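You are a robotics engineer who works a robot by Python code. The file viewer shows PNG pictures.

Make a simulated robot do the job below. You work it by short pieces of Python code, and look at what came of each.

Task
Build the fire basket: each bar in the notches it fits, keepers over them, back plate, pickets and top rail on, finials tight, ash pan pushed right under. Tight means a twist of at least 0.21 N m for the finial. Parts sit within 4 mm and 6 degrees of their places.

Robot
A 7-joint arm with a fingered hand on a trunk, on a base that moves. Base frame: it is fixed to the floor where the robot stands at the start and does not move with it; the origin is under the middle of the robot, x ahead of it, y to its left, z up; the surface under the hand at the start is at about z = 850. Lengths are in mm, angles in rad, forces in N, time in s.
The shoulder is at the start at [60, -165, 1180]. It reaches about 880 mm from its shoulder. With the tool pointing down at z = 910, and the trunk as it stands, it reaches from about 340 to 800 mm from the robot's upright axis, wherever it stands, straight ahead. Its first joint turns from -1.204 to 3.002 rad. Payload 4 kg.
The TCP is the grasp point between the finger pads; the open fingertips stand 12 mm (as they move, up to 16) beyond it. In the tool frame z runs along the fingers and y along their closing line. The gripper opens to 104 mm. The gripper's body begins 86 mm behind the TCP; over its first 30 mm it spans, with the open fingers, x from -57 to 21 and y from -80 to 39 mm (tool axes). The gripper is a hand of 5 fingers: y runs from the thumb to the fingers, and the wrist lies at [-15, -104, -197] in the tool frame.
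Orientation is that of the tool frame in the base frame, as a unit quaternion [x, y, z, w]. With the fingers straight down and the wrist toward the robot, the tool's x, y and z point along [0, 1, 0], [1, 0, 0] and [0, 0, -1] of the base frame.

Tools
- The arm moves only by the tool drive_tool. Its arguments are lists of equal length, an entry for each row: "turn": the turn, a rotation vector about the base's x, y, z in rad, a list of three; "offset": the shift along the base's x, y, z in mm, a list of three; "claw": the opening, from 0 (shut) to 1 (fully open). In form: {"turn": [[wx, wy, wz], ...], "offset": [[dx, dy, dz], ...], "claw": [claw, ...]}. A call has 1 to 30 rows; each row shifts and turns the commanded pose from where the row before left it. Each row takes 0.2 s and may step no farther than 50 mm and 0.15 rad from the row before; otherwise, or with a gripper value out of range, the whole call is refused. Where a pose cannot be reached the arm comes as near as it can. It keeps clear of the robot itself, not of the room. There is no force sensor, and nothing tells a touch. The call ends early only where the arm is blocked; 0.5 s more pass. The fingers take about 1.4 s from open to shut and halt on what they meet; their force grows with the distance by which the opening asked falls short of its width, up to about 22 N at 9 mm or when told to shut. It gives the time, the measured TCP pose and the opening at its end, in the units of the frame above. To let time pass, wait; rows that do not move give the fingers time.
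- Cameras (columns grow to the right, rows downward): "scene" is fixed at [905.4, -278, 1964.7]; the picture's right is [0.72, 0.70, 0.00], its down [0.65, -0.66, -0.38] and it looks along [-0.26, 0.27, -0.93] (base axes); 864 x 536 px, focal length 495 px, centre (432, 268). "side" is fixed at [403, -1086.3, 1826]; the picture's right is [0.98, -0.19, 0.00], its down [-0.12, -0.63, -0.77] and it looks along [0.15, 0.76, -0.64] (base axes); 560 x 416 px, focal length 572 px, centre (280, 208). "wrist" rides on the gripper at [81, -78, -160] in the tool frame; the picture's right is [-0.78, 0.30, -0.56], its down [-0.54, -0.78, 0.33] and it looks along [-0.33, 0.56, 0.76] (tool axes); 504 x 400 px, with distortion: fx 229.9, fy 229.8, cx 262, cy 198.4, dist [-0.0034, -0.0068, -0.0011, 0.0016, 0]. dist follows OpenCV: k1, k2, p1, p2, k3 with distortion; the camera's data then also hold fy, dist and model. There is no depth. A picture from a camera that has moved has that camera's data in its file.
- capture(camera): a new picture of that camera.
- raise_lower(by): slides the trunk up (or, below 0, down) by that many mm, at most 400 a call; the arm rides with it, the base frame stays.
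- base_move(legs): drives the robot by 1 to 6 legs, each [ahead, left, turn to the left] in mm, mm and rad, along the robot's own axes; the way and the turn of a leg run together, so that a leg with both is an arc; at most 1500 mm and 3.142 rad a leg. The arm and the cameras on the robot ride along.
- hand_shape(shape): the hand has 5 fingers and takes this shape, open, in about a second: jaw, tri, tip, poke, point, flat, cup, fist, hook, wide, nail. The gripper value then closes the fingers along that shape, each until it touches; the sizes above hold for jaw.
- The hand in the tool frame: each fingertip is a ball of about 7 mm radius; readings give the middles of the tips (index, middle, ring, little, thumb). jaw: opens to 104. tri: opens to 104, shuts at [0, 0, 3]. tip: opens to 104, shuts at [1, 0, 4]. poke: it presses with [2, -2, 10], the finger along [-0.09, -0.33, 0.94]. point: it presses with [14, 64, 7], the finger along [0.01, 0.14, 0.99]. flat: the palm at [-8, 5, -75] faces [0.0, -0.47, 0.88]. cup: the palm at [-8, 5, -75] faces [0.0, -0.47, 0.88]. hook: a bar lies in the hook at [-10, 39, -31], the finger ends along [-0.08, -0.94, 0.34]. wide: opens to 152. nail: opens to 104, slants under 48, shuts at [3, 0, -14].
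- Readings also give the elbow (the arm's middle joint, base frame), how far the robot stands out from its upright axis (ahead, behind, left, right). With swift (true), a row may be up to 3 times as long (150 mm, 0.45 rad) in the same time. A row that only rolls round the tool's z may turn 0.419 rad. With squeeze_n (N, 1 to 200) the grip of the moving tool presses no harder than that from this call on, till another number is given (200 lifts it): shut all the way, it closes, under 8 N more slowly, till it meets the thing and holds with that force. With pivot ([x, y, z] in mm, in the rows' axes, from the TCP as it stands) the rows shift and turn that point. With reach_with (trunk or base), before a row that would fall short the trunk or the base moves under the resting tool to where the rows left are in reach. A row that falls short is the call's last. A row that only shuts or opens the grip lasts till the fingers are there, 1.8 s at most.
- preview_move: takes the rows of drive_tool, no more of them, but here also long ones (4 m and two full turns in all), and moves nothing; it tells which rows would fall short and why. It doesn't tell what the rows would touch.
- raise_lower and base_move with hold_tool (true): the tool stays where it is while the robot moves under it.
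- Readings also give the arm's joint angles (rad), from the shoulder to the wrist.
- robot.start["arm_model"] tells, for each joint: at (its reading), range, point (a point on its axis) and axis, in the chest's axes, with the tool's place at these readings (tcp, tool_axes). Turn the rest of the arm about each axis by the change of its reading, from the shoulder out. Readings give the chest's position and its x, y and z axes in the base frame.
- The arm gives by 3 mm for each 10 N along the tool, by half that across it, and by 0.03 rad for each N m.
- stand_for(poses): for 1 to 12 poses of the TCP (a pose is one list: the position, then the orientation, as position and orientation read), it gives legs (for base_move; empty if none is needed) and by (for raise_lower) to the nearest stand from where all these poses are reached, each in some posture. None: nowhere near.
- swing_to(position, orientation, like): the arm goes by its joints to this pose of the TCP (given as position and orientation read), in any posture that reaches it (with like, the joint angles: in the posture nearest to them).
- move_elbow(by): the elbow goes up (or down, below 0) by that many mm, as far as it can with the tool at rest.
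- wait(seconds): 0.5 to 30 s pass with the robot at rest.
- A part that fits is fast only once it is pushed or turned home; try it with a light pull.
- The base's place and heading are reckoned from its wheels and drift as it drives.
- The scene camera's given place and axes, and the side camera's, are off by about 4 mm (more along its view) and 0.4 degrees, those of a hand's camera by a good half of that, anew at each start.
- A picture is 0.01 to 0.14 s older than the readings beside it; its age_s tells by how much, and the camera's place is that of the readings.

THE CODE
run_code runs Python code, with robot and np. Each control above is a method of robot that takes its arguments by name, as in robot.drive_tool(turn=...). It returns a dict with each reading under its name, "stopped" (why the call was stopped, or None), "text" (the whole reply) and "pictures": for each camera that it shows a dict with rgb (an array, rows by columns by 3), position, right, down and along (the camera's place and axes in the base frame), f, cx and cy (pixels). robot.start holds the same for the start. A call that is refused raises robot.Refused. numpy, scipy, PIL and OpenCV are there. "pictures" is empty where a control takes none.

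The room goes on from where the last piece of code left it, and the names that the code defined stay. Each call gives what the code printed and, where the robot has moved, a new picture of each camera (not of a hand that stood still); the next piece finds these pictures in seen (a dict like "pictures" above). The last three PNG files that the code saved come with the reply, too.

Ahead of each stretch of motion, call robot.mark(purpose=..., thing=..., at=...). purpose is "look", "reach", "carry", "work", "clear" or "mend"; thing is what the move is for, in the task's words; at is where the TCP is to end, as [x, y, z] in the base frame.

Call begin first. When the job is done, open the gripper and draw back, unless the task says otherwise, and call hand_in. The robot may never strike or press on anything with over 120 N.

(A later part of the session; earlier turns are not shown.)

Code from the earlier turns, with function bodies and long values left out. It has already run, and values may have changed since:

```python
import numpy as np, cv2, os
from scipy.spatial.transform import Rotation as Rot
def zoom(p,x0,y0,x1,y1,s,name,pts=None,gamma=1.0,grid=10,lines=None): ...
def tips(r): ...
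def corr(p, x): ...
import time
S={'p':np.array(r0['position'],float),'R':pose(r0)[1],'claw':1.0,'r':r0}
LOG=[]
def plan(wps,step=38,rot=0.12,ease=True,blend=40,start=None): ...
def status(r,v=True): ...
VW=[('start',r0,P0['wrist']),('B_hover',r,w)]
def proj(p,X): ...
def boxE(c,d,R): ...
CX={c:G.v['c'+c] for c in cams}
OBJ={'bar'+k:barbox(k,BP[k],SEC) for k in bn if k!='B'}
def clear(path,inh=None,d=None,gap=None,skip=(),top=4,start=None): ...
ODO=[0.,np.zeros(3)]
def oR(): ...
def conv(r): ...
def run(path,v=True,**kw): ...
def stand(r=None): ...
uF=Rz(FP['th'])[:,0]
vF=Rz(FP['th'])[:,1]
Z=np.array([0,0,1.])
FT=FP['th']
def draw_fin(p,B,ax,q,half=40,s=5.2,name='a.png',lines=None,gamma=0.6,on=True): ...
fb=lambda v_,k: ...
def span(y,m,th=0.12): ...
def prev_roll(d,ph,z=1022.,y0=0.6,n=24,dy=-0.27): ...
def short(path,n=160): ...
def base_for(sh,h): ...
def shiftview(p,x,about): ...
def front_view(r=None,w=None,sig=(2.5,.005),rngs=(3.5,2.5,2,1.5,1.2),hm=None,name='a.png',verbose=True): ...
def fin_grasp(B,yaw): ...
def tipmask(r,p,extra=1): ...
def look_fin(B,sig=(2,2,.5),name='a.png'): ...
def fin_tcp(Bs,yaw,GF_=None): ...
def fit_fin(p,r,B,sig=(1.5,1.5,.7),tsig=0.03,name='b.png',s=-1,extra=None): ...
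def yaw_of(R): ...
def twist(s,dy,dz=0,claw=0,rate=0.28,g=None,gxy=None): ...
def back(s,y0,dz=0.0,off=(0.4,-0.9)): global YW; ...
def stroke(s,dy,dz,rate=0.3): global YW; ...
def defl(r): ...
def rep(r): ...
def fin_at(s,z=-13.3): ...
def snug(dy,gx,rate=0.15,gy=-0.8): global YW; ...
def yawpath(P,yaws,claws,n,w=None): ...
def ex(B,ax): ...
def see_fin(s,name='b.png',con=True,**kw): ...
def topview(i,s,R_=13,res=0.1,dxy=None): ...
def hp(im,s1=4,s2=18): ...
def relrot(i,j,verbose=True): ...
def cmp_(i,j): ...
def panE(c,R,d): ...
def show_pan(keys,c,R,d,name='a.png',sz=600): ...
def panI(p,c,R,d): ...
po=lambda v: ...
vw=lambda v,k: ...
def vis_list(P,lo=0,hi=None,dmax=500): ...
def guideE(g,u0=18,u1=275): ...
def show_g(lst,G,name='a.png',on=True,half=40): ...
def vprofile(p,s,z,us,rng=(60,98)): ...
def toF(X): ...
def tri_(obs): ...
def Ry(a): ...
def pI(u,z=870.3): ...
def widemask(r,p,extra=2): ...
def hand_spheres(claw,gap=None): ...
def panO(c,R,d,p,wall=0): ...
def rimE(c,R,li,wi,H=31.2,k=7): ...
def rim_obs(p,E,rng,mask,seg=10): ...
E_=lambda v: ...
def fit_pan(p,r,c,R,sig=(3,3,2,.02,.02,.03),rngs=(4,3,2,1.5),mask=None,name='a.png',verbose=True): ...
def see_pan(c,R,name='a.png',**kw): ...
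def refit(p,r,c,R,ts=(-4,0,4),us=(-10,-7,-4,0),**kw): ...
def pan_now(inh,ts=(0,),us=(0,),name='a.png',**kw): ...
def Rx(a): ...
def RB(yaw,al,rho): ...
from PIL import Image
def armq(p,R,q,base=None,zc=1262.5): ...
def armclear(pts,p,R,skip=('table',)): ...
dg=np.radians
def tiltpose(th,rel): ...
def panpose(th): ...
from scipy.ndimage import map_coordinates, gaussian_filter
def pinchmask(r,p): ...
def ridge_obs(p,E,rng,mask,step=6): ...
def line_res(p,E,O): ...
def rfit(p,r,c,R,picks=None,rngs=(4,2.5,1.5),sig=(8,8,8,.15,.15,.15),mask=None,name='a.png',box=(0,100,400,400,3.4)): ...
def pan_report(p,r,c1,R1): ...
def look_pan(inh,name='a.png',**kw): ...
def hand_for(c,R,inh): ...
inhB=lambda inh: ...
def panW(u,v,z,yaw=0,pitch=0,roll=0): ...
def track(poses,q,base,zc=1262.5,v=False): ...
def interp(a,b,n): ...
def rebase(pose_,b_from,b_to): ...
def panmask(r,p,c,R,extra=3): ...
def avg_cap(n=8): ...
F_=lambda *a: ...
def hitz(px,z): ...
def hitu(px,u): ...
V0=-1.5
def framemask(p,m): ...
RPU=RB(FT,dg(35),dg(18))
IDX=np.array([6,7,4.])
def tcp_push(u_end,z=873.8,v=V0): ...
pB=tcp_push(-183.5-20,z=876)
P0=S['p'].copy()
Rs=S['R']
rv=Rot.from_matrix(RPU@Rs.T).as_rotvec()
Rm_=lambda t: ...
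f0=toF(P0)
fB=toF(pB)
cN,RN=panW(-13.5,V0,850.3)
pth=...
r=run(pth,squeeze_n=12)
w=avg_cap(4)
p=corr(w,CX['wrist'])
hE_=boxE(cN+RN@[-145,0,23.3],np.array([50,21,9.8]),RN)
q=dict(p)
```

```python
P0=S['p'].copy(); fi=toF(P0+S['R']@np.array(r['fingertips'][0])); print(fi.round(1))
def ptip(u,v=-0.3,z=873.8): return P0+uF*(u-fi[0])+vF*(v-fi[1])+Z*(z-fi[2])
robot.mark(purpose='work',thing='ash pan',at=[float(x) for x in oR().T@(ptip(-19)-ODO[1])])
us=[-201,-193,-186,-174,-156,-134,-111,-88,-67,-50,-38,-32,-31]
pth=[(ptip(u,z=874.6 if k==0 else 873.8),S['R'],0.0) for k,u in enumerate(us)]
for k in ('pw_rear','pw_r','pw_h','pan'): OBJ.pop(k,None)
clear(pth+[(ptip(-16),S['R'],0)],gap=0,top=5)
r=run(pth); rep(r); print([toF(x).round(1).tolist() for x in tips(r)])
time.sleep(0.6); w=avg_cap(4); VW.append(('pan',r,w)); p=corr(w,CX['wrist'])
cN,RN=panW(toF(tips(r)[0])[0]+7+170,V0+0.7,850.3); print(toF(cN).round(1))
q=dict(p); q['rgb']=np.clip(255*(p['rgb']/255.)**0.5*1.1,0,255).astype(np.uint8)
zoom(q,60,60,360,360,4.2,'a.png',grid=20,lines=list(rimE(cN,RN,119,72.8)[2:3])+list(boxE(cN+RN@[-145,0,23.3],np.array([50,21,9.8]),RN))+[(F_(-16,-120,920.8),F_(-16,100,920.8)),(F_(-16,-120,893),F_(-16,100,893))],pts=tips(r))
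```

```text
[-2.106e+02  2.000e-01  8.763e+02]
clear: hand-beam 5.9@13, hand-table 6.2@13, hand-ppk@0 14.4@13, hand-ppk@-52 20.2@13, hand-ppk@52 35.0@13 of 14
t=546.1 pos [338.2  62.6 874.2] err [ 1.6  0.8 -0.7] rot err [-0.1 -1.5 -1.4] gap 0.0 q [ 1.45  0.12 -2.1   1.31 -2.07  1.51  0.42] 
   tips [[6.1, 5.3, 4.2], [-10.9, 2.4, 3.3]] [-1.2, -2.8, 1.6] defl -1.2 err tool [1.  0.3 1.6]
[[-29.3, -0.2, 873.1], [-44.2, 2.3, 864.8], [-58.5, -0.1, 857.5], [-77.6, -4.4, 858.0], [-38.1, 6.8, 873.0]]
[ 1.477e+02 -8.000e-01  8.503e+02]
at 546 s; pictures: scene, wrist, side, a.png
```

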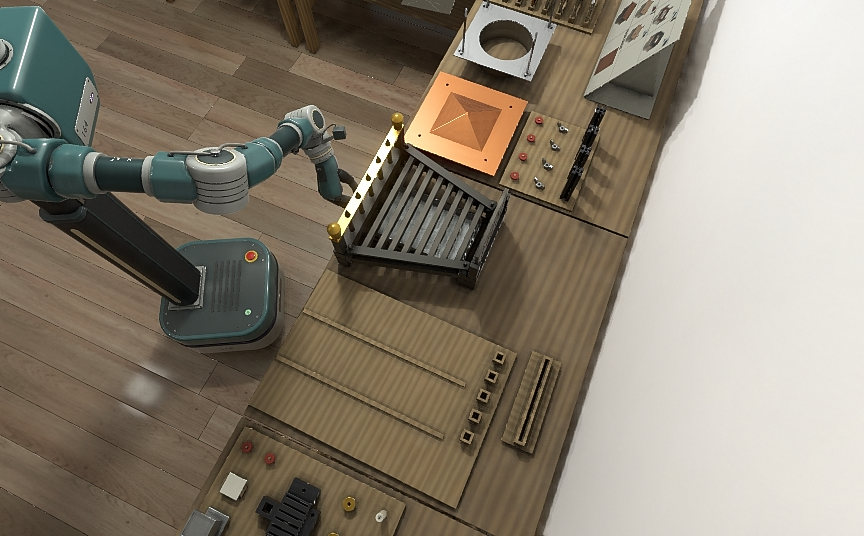

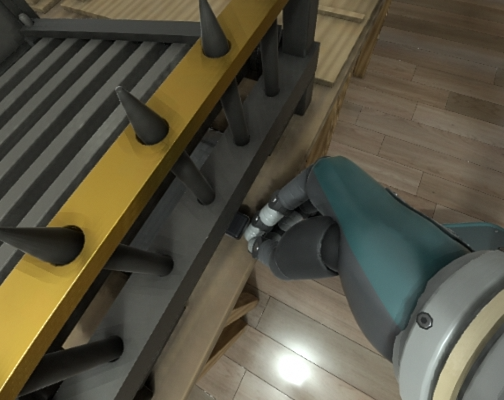

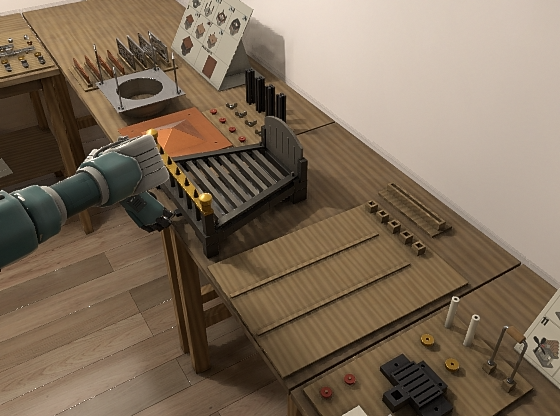

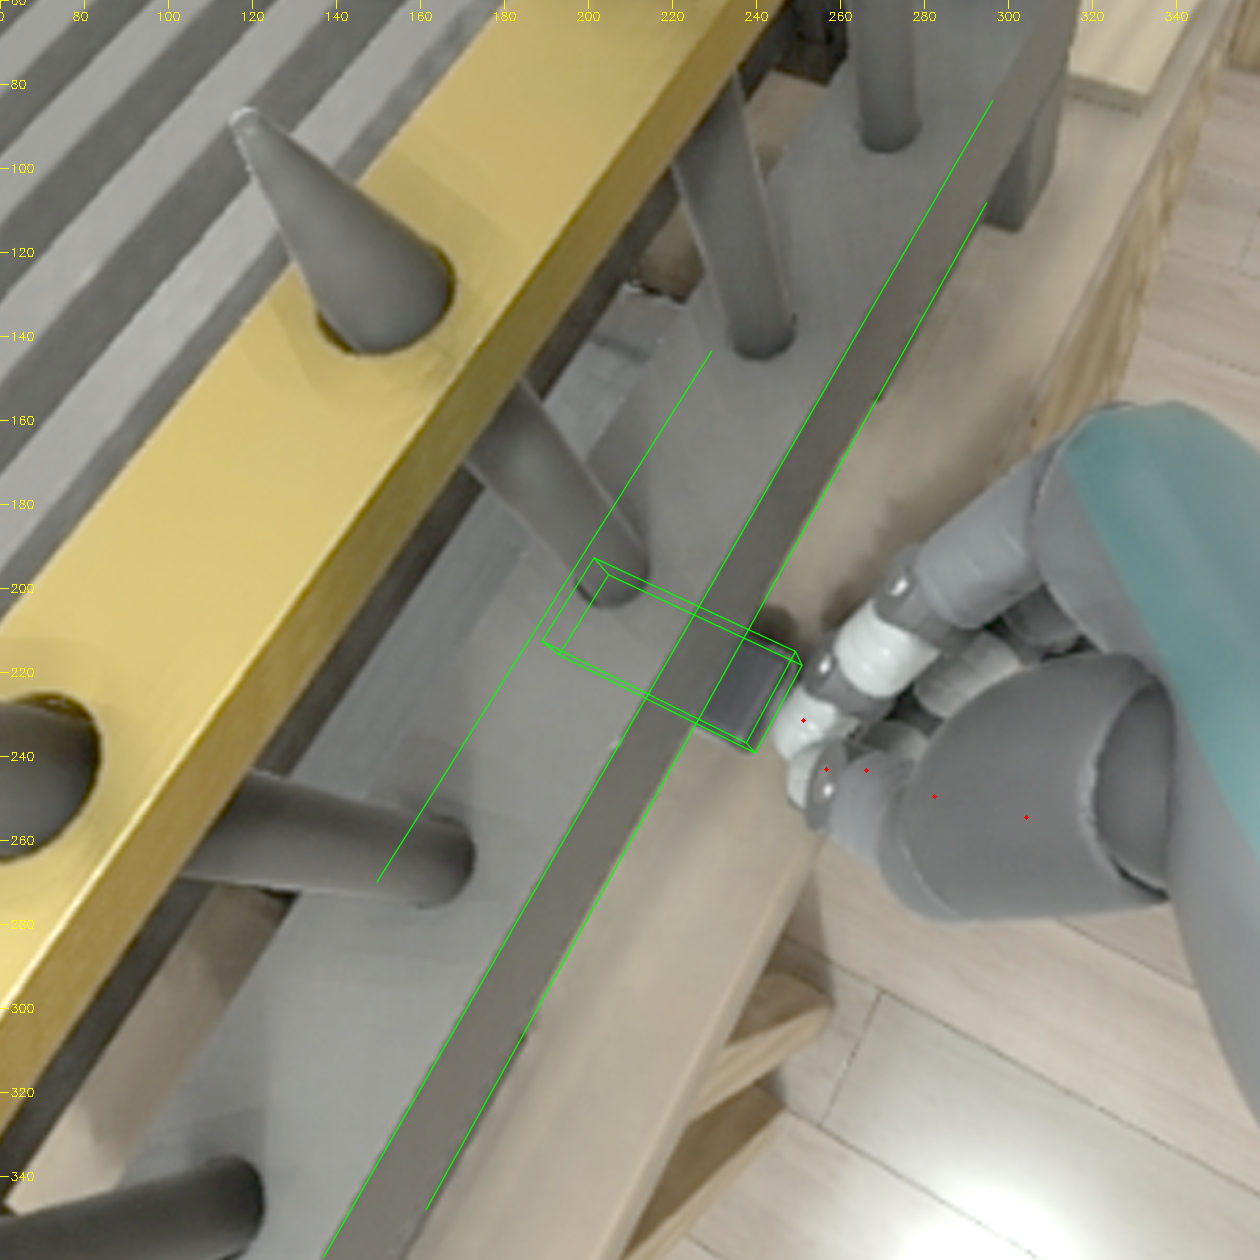

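```python
def handle_end(p):
    g=p['rgb'].astype(float).mean(2); us_=np.arange(-30,-4,0.25); out=[]
    for v_ in (-8,-6,-4):
        q_=proj(p,np.array([F_(u_,v_,878.5) for u_ in us_])); pr=map_coordinates(g,[q_[:,1],q_[:,0]],order=1); out.append(pr)
    return us_,np.mean(out,0)
wA=w; pA=p; u_,prA=handle_end(p)
r=run([(ptip(u),S['R'],0.0) for u in (-27,-23.5,-21,-19)]); rep(r); print(r['fingertips'],[toF(x).round(1).tolist() for x in tips(r)])
time.sleep(0.6); w=avg_cap(6); VW.append(('pan',r,w)); p=corr(w,CX['wrist']); u_,prB=handle_end(p)
print(np.c_[u_,prA,prB][::4].round(0).T)
cN,RN=panW(157,V0+0.7,850.3)
q=dict(p); q['rgb']=np.clip(255*(p['rgb']/255.)**0.5*1.1,0,255).astype(np.uint8)
zoom(q,160,110,320,290,7,'a.png',grid=10,lines=list(boxE(cN+RN@[-145,0,23.3],np.array([50,21,9.8]),RN))+[(F_(-16,-120,920.8),F_(-16,100,920.8)),(F_(-16,-120,893),F_(-16,100,893))],pts=tips(r))
zoom(q,160,110,320,290,7,'b.png',grid=10)
```

```text
t=547.2 pos [349.1  66.3 873.6] err [ 1.3  0.2 -1.3] rot err [ 1.4 -2.6 -5.4] gap 0.0 q [ 1.45  0.12 -2.1   1.28 -2.07  1.49  0.39] 
   tips [[6.1, 5.3, 4.2], [-10.9, 2.4, 3.3]] [-1.2, -2.8, 1.6] defl -1.2 err tool [0.3 0.8 1.6]
[[6.1, 5.3, 4.2], [-10.9, 2.4, 3.3], [-26.8, 4.0, 0.4], [-42.1, 4.6, -11.8], [-1.2, -2.8, 1.6]] [[-17.8, -0.6, 872.5], [-32.7, 2.0, 864.1], [-47.0, -0.4, 856.8], [-66.1, -4.6, 857.4], [-26.6, 6.4, 872.4]]
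[[-30. -29. -28. -27. -26. -25. -24. -23. -22. -21. -20. -19. -18. -17. -16. -15. -14. -13. -12. -11. -10.  -9.  -8.  -7.  -6.  -5.]
 [ 53.  51.  50.  50.  33.  20.  30.  21.  19.  27.  26.  24.  23.  23.  21.  21.  20.  19.  19.  21.  26.  29.  30.  30.  31.  31.]
 [ 27.  35.  43.  46.  47.  48.  59.  73.  76.  73.  70.  62.  53.  48.  51.  49.  26.  23.  28.  30.  32.  33.  35.  36.  35.  35.]]
at 547 s; pictures: scene, wrist, side, a.png, b.png
```

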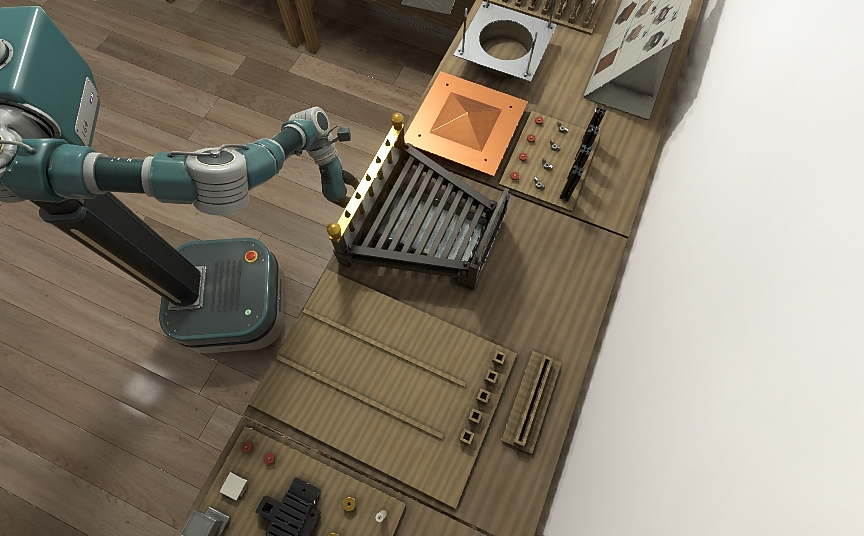

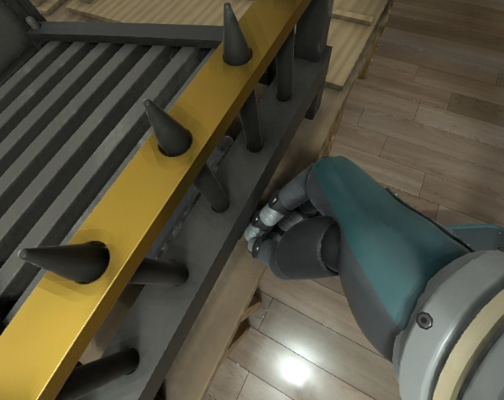

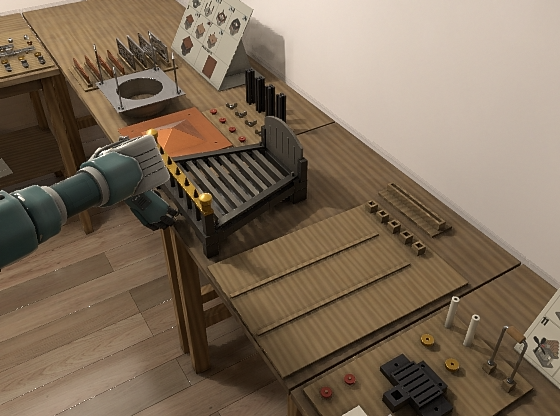

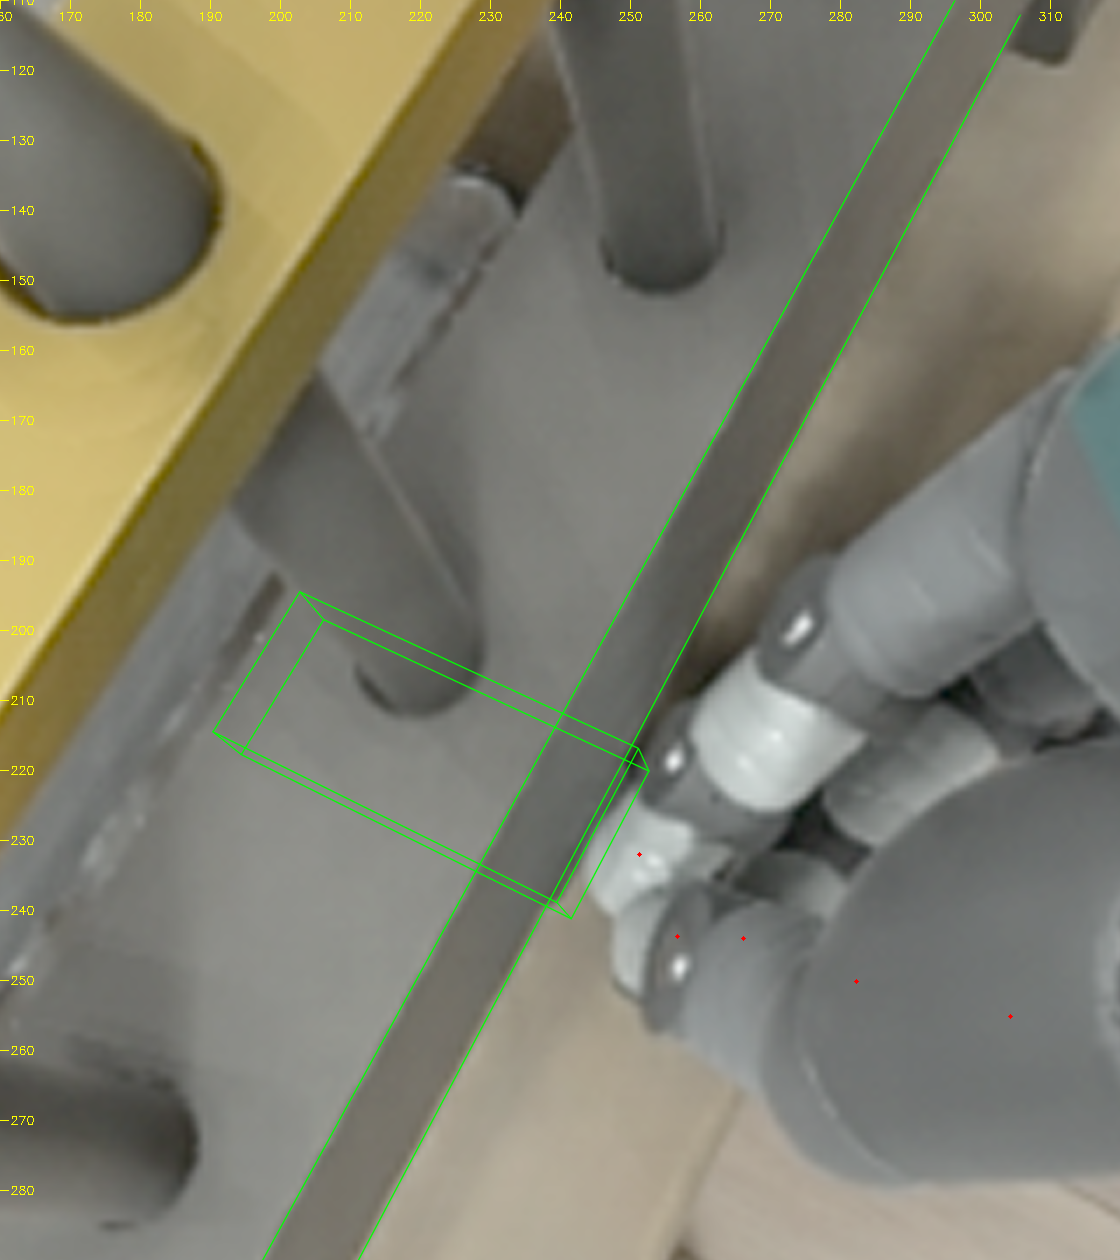

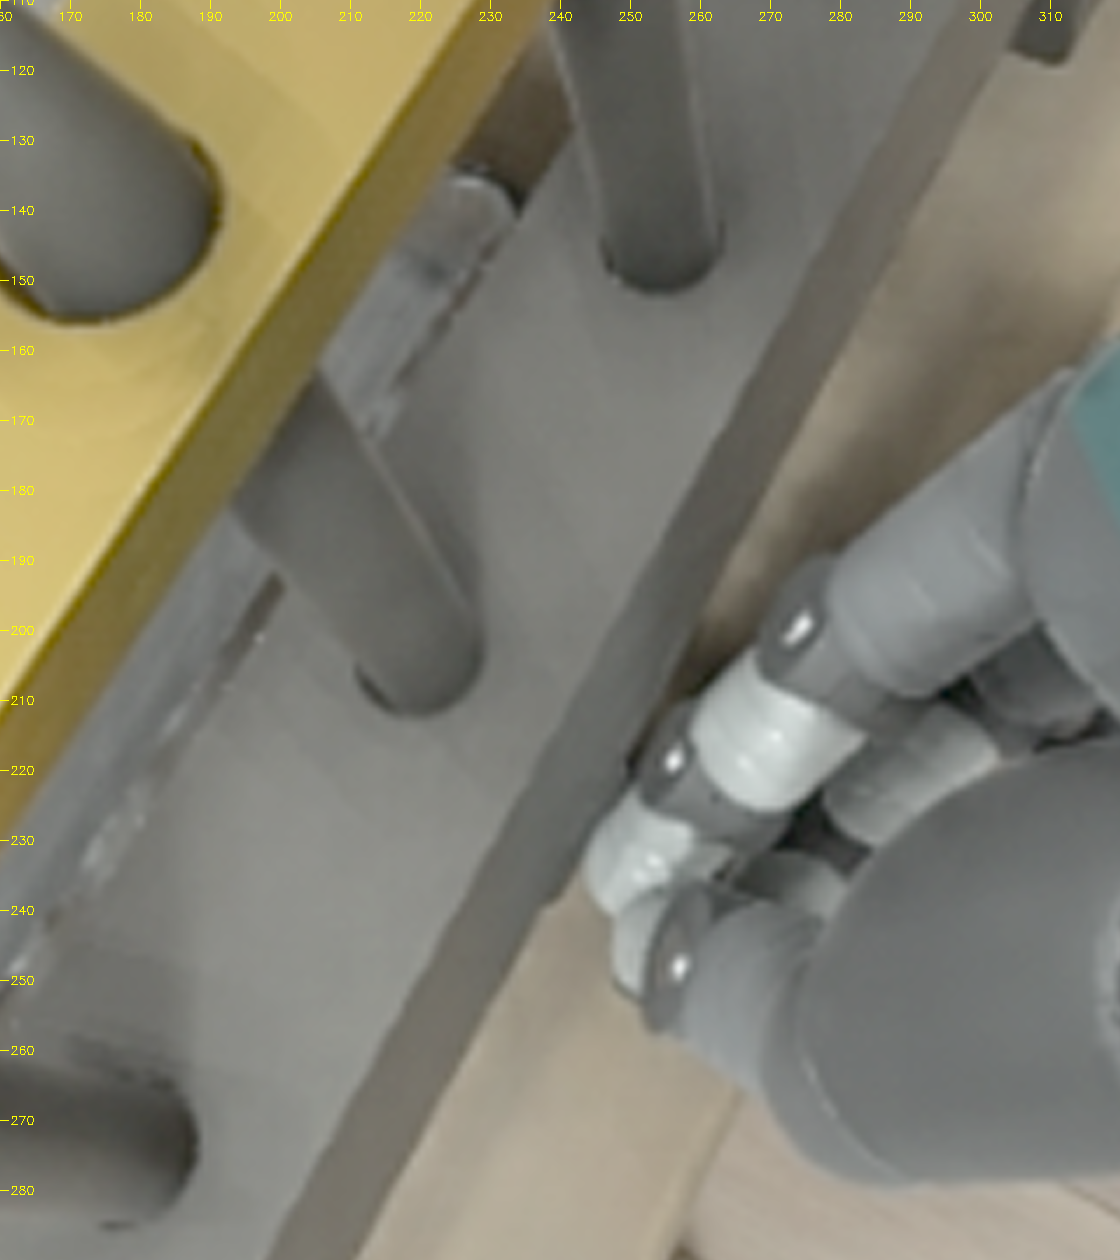

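```python
def rearprof(p,vs=(-62,-58,-54,-50,4,8,12,16,20)):
    g=p['rgb'].astype(float).mean(2); us_=np.arange(30,56,0.25); out=[]
    for v_ in vs:
        q_=proj(p,np.array([F_(u_,v_,881.5) for u_ in us_])); out.append(map_coordinates(g,[q_[:,1],q_[:,0]],order=1))
    return us_,np.array(out)
def topview(p,z,u0,u1,v0,v1,s=8):
    uu,vv=np.meshgrid(np.arange(u1,u0,-1/s),np.arange(v1,v0,-1/s),indexing='ij'); X=F_(0,0,z)+uu.reshape(-1,1)*uF+vv.reshape(-1,1)*vF; q_=proj(p,X).astype(np.float32)
    im=cv2.remap(p['rgb'],q_[:,0].reshape(uu.shape),q_[:,1].reshape(uu.shape),cv2.INTER_CUBIC); im=np.ascontiguousarray(np.clip(255*(im/255.)**0.6*1.7,0,255).astype(np.uint8))
    for u_ in range(int(np.ceil(u0/5))*5,int(u1),5): y=int((u1-u_)*s); cv2.line(im,(0,y),(14,y),(255,255,0),1); cv2.putText(im,str(u_),(16,y+4),cv2.FONT_HERSHEY_SIMPLEX,0.4,(255,255,0),1)
    for v_ in range(int(np.ceil(v0/10))*10,int(v1),10): x=int((v1-v_)*s); cv2.line(im,(x,0),(x,10),(255,255,0),1); cv2.putText(im,str(v_),(x-10,22),cv2.FONT_HERSHEY_SIMPLEX,0.4,(255,255,0),1)
    return im
pB_=p; im1=topview(p,881.5,20,60,-95,85,7)
r=run([(ptip(-16.5,z=874.4),S['R'],0.0),(ptip(-14.5,z=874.8),S['R'],0.0)]); rep(r); print(r['fingertips'],[toF(x).round(1).tolist() for x in tips(r)])
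time.sleep(0.6); w=avg_cap(6); VW.append(('pan',r,w)); p=corr(w,CX['wrist']); pC_=p
im2=topview(p,881.5,20,60,-95,85,7); Image.fromarray(np.r_[im1,im2]).save('a.png')
```

```text
t=547.9 pos [351.8  68.1 875.7] err [-0.3  0.4 -0.2] rot err [ 0.  -2.6 -7.8] gap 0.0 q [ 1.45  0.12 -2.1   1.27 -2.07  1.49  0.38] 
   tips [[6.1, 5.3, 4.2], [-10.9, 2.4, 3.3]] [-1.2, -2.8, 1.6] defl -1.2 err tool [-0.2 -0.4  0.3]
[[6.1, 5.3, 4.2], [-10.9, 2.4, 3.3], [-26.8, 4.0, 0.4], [-42.1, 4.6, -11.8], [-1.2, -2.8, 1.6]] [[-14.6, 0.1, 874.6], [-29.5, 2.7, 866.3], [-43.8, 0.4, 859.0], [-62.9, -3.8, 859.5], [-23.4, 7.1, 874.5]]
at 548 s; pictures: scene, wrist, side, a.png
```

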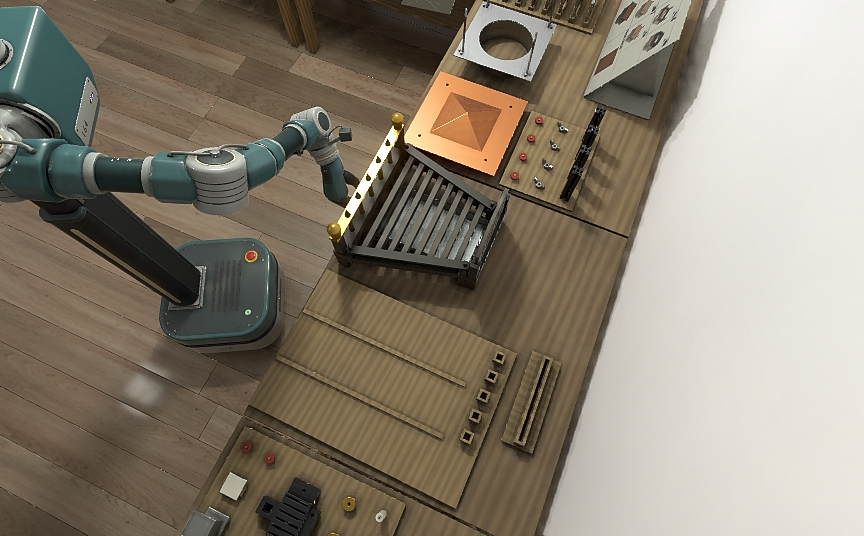

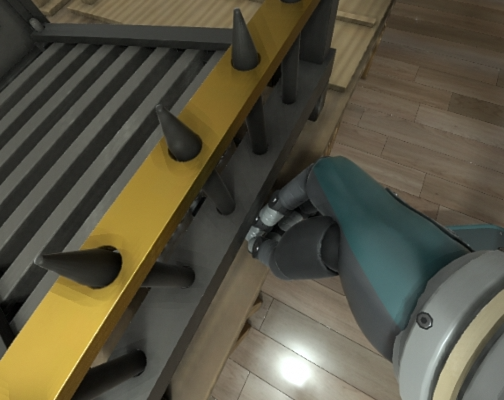

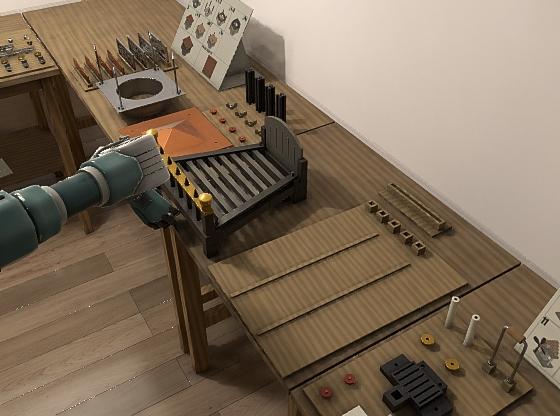

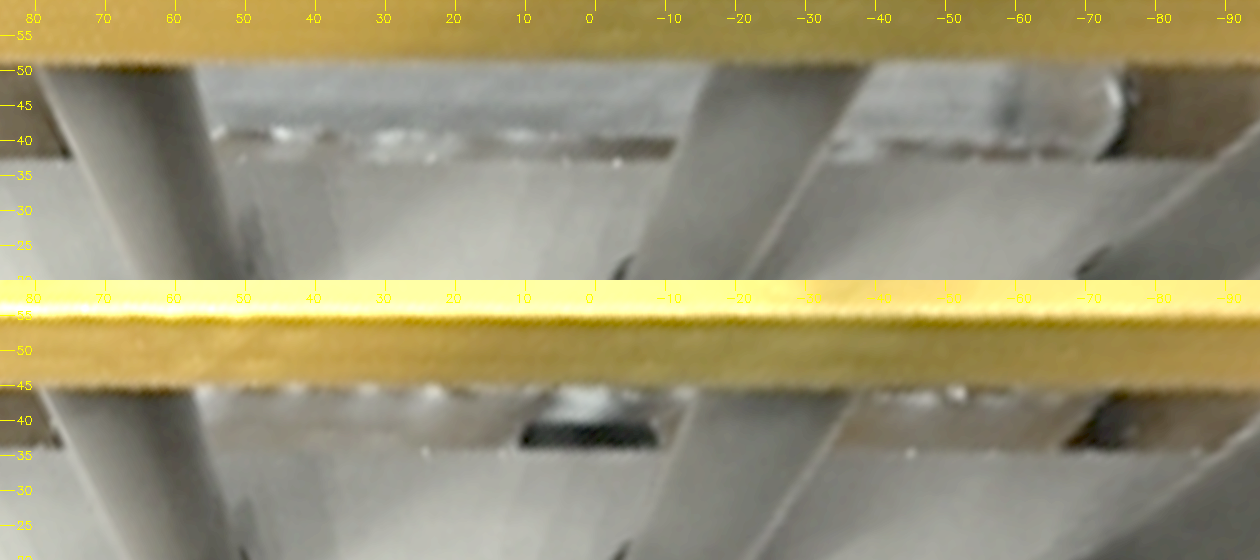

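```python
T_=F_(285,0,860); c_=[]
for i,v in enumerate(VW):
    w_=v[2]
    try:
        d=T_-w_['position']; 
        if d@w_['along']<40: continue
        q_=proj(w_,T_)[0]
        if 20<q_[0]<400 and 10<q_[1]<380: c_.append((i,v[0],round(v[1]['clock']),q_.round().tolist(),round(float(np.linalg.norm(d))),toF(w_['position']).round().tolist()))
    except Exception as e: pass
for x in c_[:60]: print(x)
```

```text
(0, 'start', 0, [64.0, 128.0], 527, [20.0, -110.0, 1302.0])
(4, 'B_hov7', 12, [229.0, 235.0], 278, [178.0, 84.0, 1102.0])
(5, 'm', 12, [229.0, 235.0], 278, [178.0, 84.0, 1102.0])
(6, 'm', 13, [228.0, 232.0], 270, [176.0, 83.0, 1093.0])
(7, 'm', 14, [233.0, 231.0], 260, [179.0, 85.0, 1082.0])
(8, 'm', 15, [235.0, 230.0], 257, [178.0, 85.0, 1077.0])
(11, 'm', 27, [239.0, 213.0], 287, [150.0, 84.0, 1099.0])
(12, 'm', 28, [240.0, 211.0], 285, [145.0, 81.0, 1095.0])
(13, 'm', 28, [239.0, 211.0], 285, [147.0, 82.0, 1096.0])
(14, 'm', 30, [243.0, 210.0], 277, [146.0, 80.0, 1085.0])
(16, 'm', 42, [266.0, 149.0], 360, [30.0, 83.0, 1101.0])
(17, 'm', 43, [260.0, 145.0], 357, [30.0, 83.0, 1095.0])
(18, 'm', 44, [263.0, 148.0], 359, [29.0, 82.0, 1097.0])
(19, 'm', 46, [269.0, 142.0], 349, [29.0, 82.0, 1082.0])
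(21, 'm', 64, [247.0, 196.0], 302, [121.0, 82.0, 1100.0])
(22, 'm', 64, [247.0, 193.0], 297, [123.0, 85.0, 1094.0])
(23, 'm', 66, [250.0, 191.0], 293, [121.0, 87.0, 1087.0])
(24, 'm', 91, [252.0, 178.0], 317, [92.0, 81.0, 1098.0])
(25, 'm', 92, [254.0, 176.0], 317, [90.0, 82.0, 1096.0])
(26, 'm', 92, [254.0, 175.0], 315, [90.0, 82.0, 1094.0])
(27, 'm', 93, [253.0, 176.0], 313, [93.0, 86.0, 1092.0])
(28, 'm', 94, [257.0, 173.0], 310, [91.0, 86.0, 1086.0])
(30, 'm', 107, [271.0, 138.0], 382, [1.0, 82.0, 1102.0])
(31, 'm', 108, [275.0, 133.0], 373, [2.0, 78.0, 1090.0])
(32, 'm', 109, [276.0, 132.0], 374, [-1.0, 79.0, 1088.0])
(34, 'm', 123, [275.0, 124.0], 404, [-29.0, 83.0, 1100.0])
(35, 'm', 125, [279.0, 119.0], 396, [-29.0, 83.0, 1087.0])
(37, 'm', 137, [258.0, 161.0], 336, [64.0, 84.0, 1099.0])
(38, 'm', 138, [262.0, 161.0], 335, [60.0, 83.0, 1095.0])
(39, 'm', 139, [266.0, 158.0], 330, [60.0, 83.0, 1087.0])
(57, 'reloc', 170, [73.0, 106.0], 385, [146.0, -185.0, 1168.0])
(58, 'k', 174, [297.0, 377.0], 353, [53.0, 67.0, 1117.0])
(59, 'k', 175, [298.0, 379.0], 348, [55.0, 63.0, 1113.0])
(60, 'k', 175, [298.0, 379.0], 348, [55.0, 63.0, 1113.0])
(61, 'k', 175, [298.0, 379.0], 348, [55.0, 63.0, 1113.0])
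(62, 'k', 176, [299.0, 376.0], 350, [50.0, 65.0, 1111.0])
(63, 'k', 178, [301.0, 375.0], 348, [50.0, 69.0, 1107.0])
(64, 'k', 179, [301.0, 375.0], 346, [49.0, 66.0, 1105.0])
(65, 'k', 180, [304.0, 374.0], 346, [47.0, 67.0, 1102.0])
(66, 'k', 182, [311.0, 377.0], 336, [49.0, 67.0, 1090.0])
(67, 'kc', 184, [290.0, 370.0], 364, [47.0, 68.0, 1127.0])
(71, 'pl', 199, [167.0, 282.0], 405, [227.0, 89.0, 1250.0])
(72, 'pl', 199, [167.0, 282.0], 405, [227.0, 89.0, 1250.0])
(73, 'pl', 200, [162.0, 280.0], 402, [214.0, 81.0, 1247.0])
(74, 'pl', 202, [164.0, 282.0], 399, [216.0, 86.0, 1244.0])
(75, 'pl', 202, [164.0, 282.0], 399, [216.0, 86.0, 1244.0])
(76, 'pl', 204, [158.0, 280.0], 400, [232.0, 99.0, 1244.0])
(77, 'pl', 205, [160.0, 281.0], 400, [232.0, 101.0, 1244.0])
(78, 'pl', 205, [160.0, 281.0], 400, [232.0, 102.0, 1243.0])
(79, 'pl', 206, [160.0, 281.0], 400, [231.0, 101.0, 1244.0])
(80, 'pl', 207, [157.0, 281.0], 400, [228.0, 100.0, 1243.0])
(81, 'pl', 208, [157.0, 279.0], 401, [223.0, 95.0, 1245.0])
(82, 'pl', 209, [159.0, 280.0], 398, [224.0, 97.0, 1241.0])
(83, 'pl', 210, [156.0, 277.0], 395, [222.0, 91.0, 1239.0])
(84, 'pl', 211, [153.0, 275.0], 394, [220.0, 94.0, 1238.0])
(85, 'pl', 212, [153.0, 275.0], 395, [219.0, 93.0, 1238.0])
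(86, 'pl', 213, [152.0, 275.0], 396, [218.0, 87.0, 1240.0])
(87, 'pl', 214, [154.0, 276.0], 396, [218.0, 91.0, 1239.0])
(88, 'pl', 214, [154.0, 276.0], 396, [218.0, 91.0, 1239.0])
(89, 'pl', 216, [156.0, 277.0], 392, [218.0, 93.0, 1235.0])
at 548 s; pictures: none, as the robot has not moved
```

```python
ims=[]
for i in (0,1,2,3,4,9,10,15,20,57):
    print(i,VW[i][0],round(VW[i][1]['clock']),toF(VW[i][2]['position']).round(),proj(VW[i][2],T_)[0].round())
ims=[topview(corr(VW[i][2],CX['wrist']),850.3,235,345,-125,125,3.6) for i in (0,4,16)]
Image.fromarray(np.concatenate(ims)).save('a.png')
pp=corr(VW[4][2],CX['wrist']); q=dict(pp); q['rgb']=np.clip(255*(pp['rgb']/255.)**0.5*1.2,0,255).astype(np.uint8)
zoom(q,100,120,360,360,5,'b.png',grid=20)
pp=corr(VW[0][2],CX['wrist']); q=dict(pp); q['rgb']=np.clip(255*(pp['rgb']/255.)**0.5*1.2,0,255).astype(np.uint8)
zoom(q,0,60,200,260,6,'c.png',grid=20)
```

```text
0 start 0 [  20. -110. 1302.] [ 64. 128.]
1 B_hover 5 [ -53. -281. 1075.] [ 52. -96.]
2 B_down 6 [ -53. -283. 1041.] [  48. -136.]
3 B_grip 7 [ -54. -283. 1041.] [  48. -137.]
4 B_hov7 12 [ 178.   84. 1102.] [229. 235.]
9 H_hov 20 [ 162. -141. 1061.] [-1396.   953.]
10 g 23 [ 164. -139. 1036.] [-3000.  1657.]
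15 g 38 [ -90. -295. 1042.] [  59. -150.]
20 g 60 [ 162. -300. 1042.] [-365. -206.]
57 reloc 170 [ 146. -185. 1168.] [ 73. 106.]
at 548 s; pictures: a.png, b.png, c.png
```

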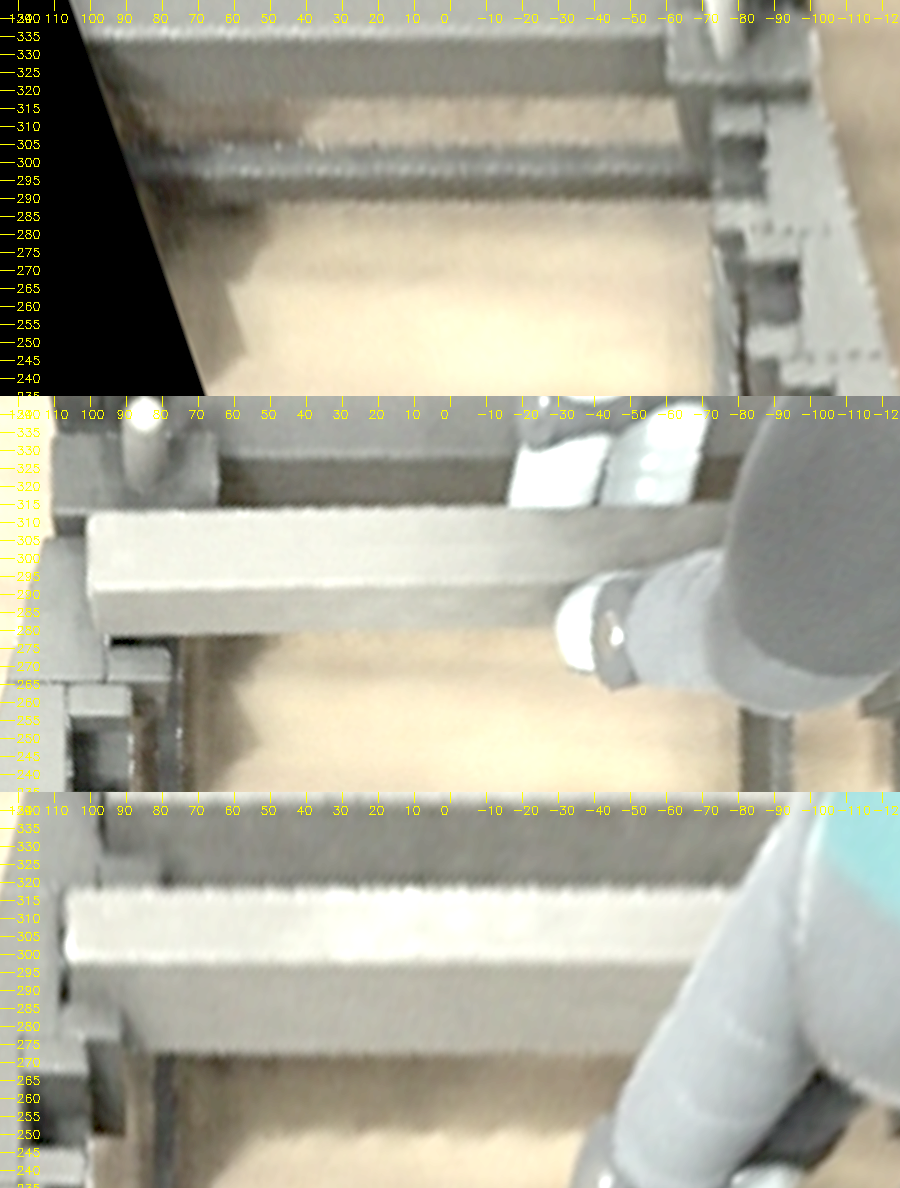

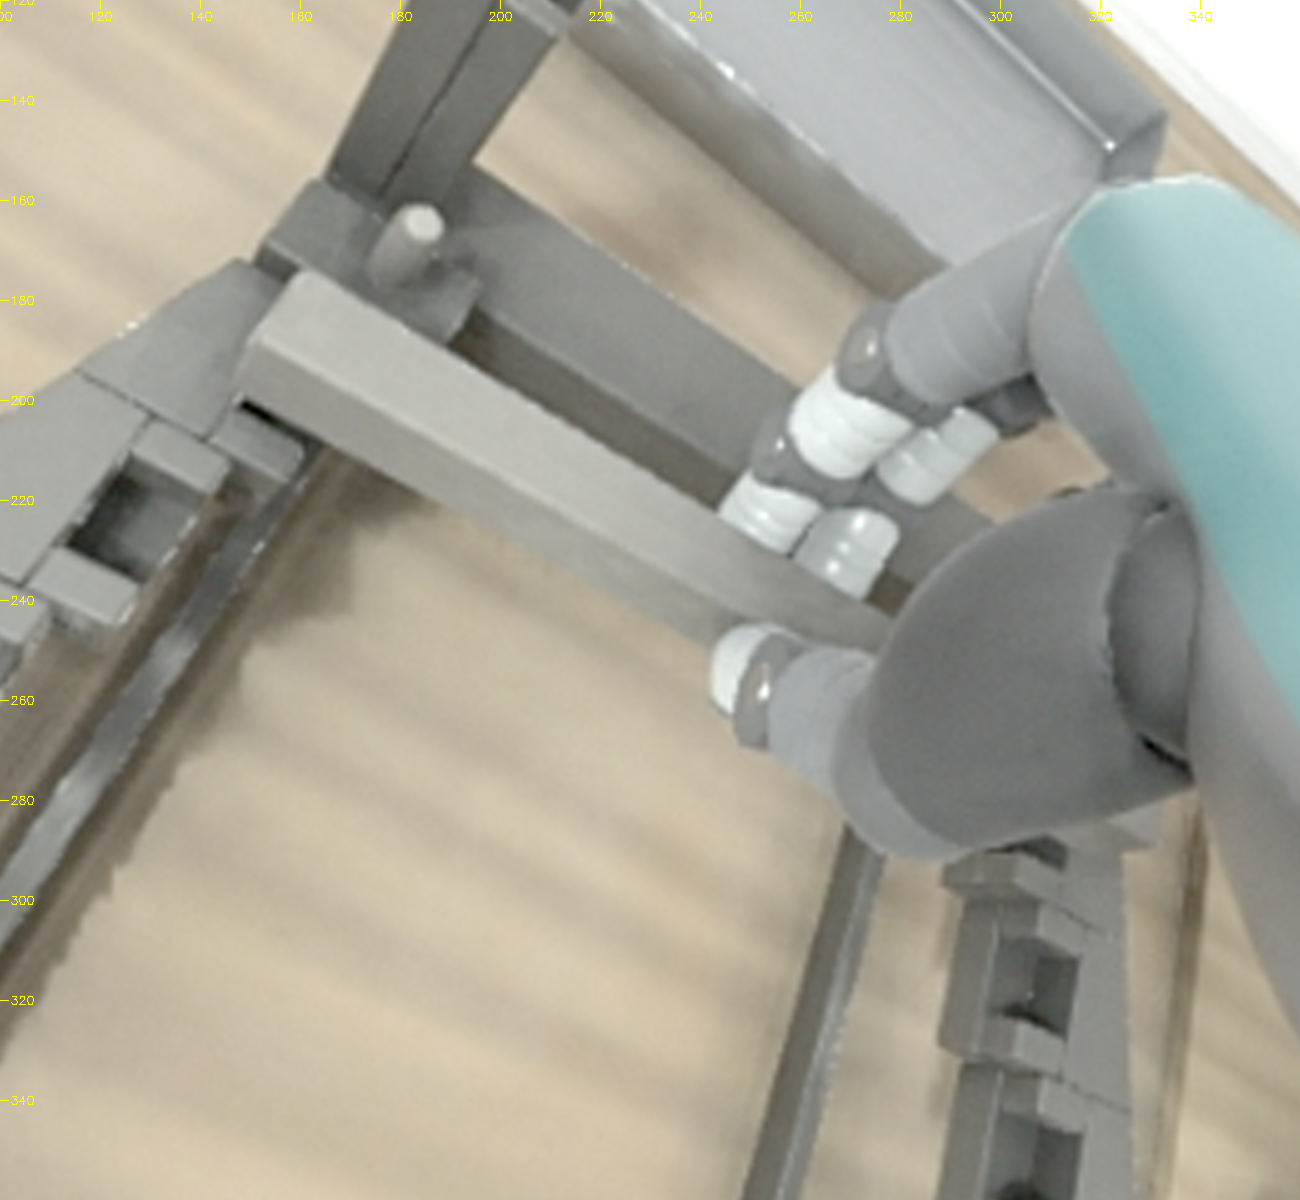

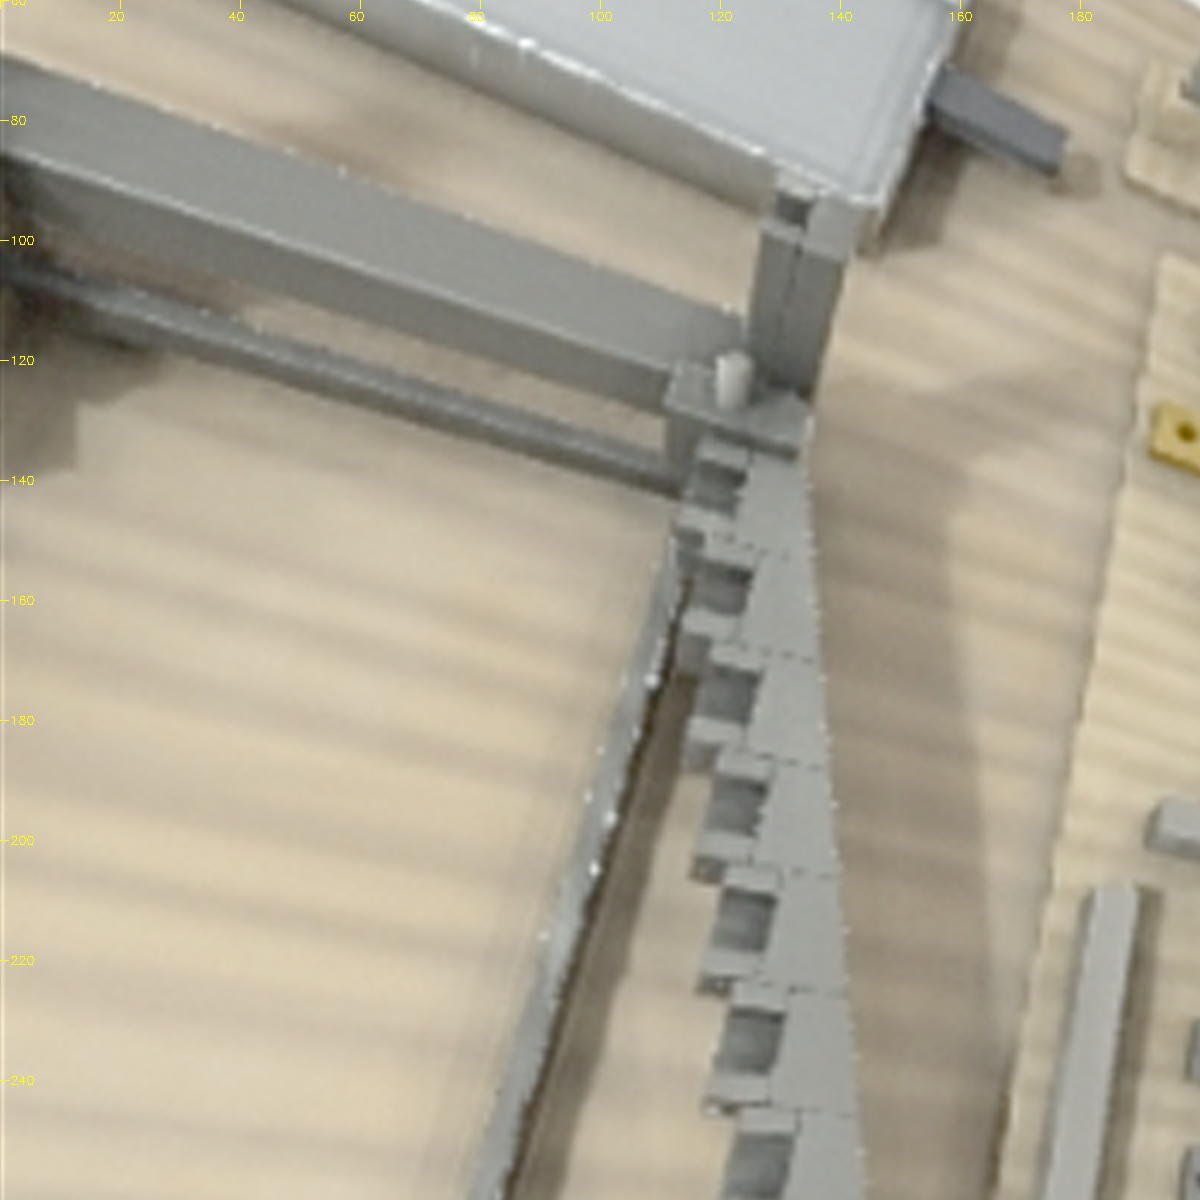

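```python
qn=np.array(S['r']['joint angles']); st1=stand()
for al in (52,58,64):
    for rho in (0,10,18):
        R_=RB(FT,dg(al),dg(rho)); pa=F_(-68,0,878); pb=F_(-10,0,873)
        q,o=track(interp((S['p'],S['R']),(pa,R_),4)+interp((pa,R_),(pb,R_),2),qn,st1); print(al,rho,q.round(2),o[:,0].min().round(2),o[:,1].max().round(2),o[:,2].min().round())
print([ (l['shape'],l['fingertips']) for l in LOG if l.get('shape') in ('poke','fist','point','tip')][:3])
g=topview(corr(VW[0][2],CX['wrist']),850.3,275,315,-60,30,4).astype(float).mean((1,2)); print(np.c_[np.arange(315,275,-0.25),g][::4].round(0).T)
```

```text
52 0 [ 1.27 -0.13 -2.13  0.81 -2.19  1.75  0.4 ] 0.16 0.0 561.0
52 10 [ 1.35 -0.01 -2.16  1.09 -2.24  1.66  0.51] 0.26 0.0 552.0
52 18 [ 1.38  0.08 -2.17  1.25 -2.33  1.57  0.58] 0.34 0.0 529.0
58 0 [ 1.24 -0.16 -2.17  0.78 -2.26  1.77  0.47] 0.13 0.0 561.0
58 10 [ 1.32 -0.04 -2.2   1.06 -2.3   1.69  0.59] 0.22 0.0 552.0
58 18 [ 1.36  0.04 -2.22  1.23 -2.39  1.61  0.66] 0.29 0.0 535.0
64 0 [ 1.2  -0.19 -2.2   0.73 -2.32  1.79  0.53] 0.1 0.0 560.0
64 10 [ 1.29 -0.07 -2.24  1.02 -2.36  1.72  0.66] 0.18 0.0 552.0
64 18 [ 1.33  0.   -2.27  1.19 -2.44  1.65  0.73] 0.24 0.0 539.0
[]
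[[315. 314. 313. 312. 311. 310. 309. 308. 307. 306. 305. 304. 303. 302. 301. 300. 299. 298. 297. 296. 295. 294. 293. 292. 291. 290. 289. 288. 287. 286. 285. 284. 283. 282. 281. 280. 279. 278. 277. 276.]
 [177. 178. 179. 181. 181. 181. 182. 183. 183. 176. 163. 150. 140. 139. 144. 151. 158. 158. 147. 131. 119. 113. 108. 105. 112. 128. 152. 171. 179. 179. 180. 182. 186. 190. 193. 198. 202. 208. 211. 211.]]
at 548 s; pictures: none, as the robot has not moved
```

```python
RK=RB(FT,dg(58),dg(12)); pK=F_(-66,0,880); Rs=S['R']; rv=Rot.from_matrix(RK@Rs.T).as_rotvec(); P0=S['p'].copy()
robot.mark(purpose='reach',thing='ash pan handle',at=[float(x) for x in oR().T@(pK-ODO[1])])
pth=[(P0+(pK-P0)*a,Rot.from_rotvec(rv*b).as_matrix()@Rs,0.0) for a,b in ((0.25,0.03),(0.58,0.25),(0.84,0.55),(0.96,0.84),(1,1))]
print(short(pth)); 
if clear(pth,gap=0,top=4)>1.5:
    r=run(pth)
    r=conv(robot.hand_shape(shape='poke')); S['claw']=1.0; status(r); print(r['shape'],r['fingertips'],[toF(x).round(1).tolist() for x in tips(r)])
    time.sleep(0.6); w=avg_cap(6); VW.append(('pan',r,w)); p=corr(w,CX['wrist'])
    cN,RN=panW(163.3,V0+0.7,850.3)
    q=dict(p); q['rgb']=np.clip(255*(p['rgb']/255.)**0.5*1.1,0,255).astype(np.uint8)
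    zoom(q,140,120,400,340,5,'a.png',grid=20,lines=list(boxE(cN+RN@[-145,0,23.3],np.array([50,21,9.8]),RN))+[(F_(-16,-120,920.8),F_(-16,100,920.8)),(F_(-16,-120,893),F_(-16,100,893))],pts=tips(r))
```

```text
None
clear: hand-beam 6.7@0, hand-table 7.9@0, hand-ppk@0 15.1@0, hand-ppk@-52 22.2@0 of 5
t=549.4 pos [312.6  51.4 880.7] err [-0.2  2.2  0.7] rot err [5.8 2.4 1.5] gap 0.0 q [ 1.33 -0.03 -2.17  1.28 -2.32  1.82  0.73] 
t=551.0 pos [312.4  51.6 880.7] err [-0.4  2.4  0.7] rot err [4.5 0.3 0.2] gap 0.0 q [ 1.33 -0.03 -2.17  1.28 -2.31  1.82  0.72] 
poke [[0.8, 6.1, 5.8], [-8.7, -2.7, -44.6], [-25.2, -7.1, -52.5], [-39.3, -8.5, -55.5], [9.7, 0.7, -39.0]] [[-59.2, -2.3, 877.7], [-107.6, -4.3, 896.7], [-123.7, -1.6, 887.2], [-133.9, -0.8, 877.0], [-92.7, -6.5, 909.0]]
at 551 s; pictures: scene, wrist, side, a.png
```

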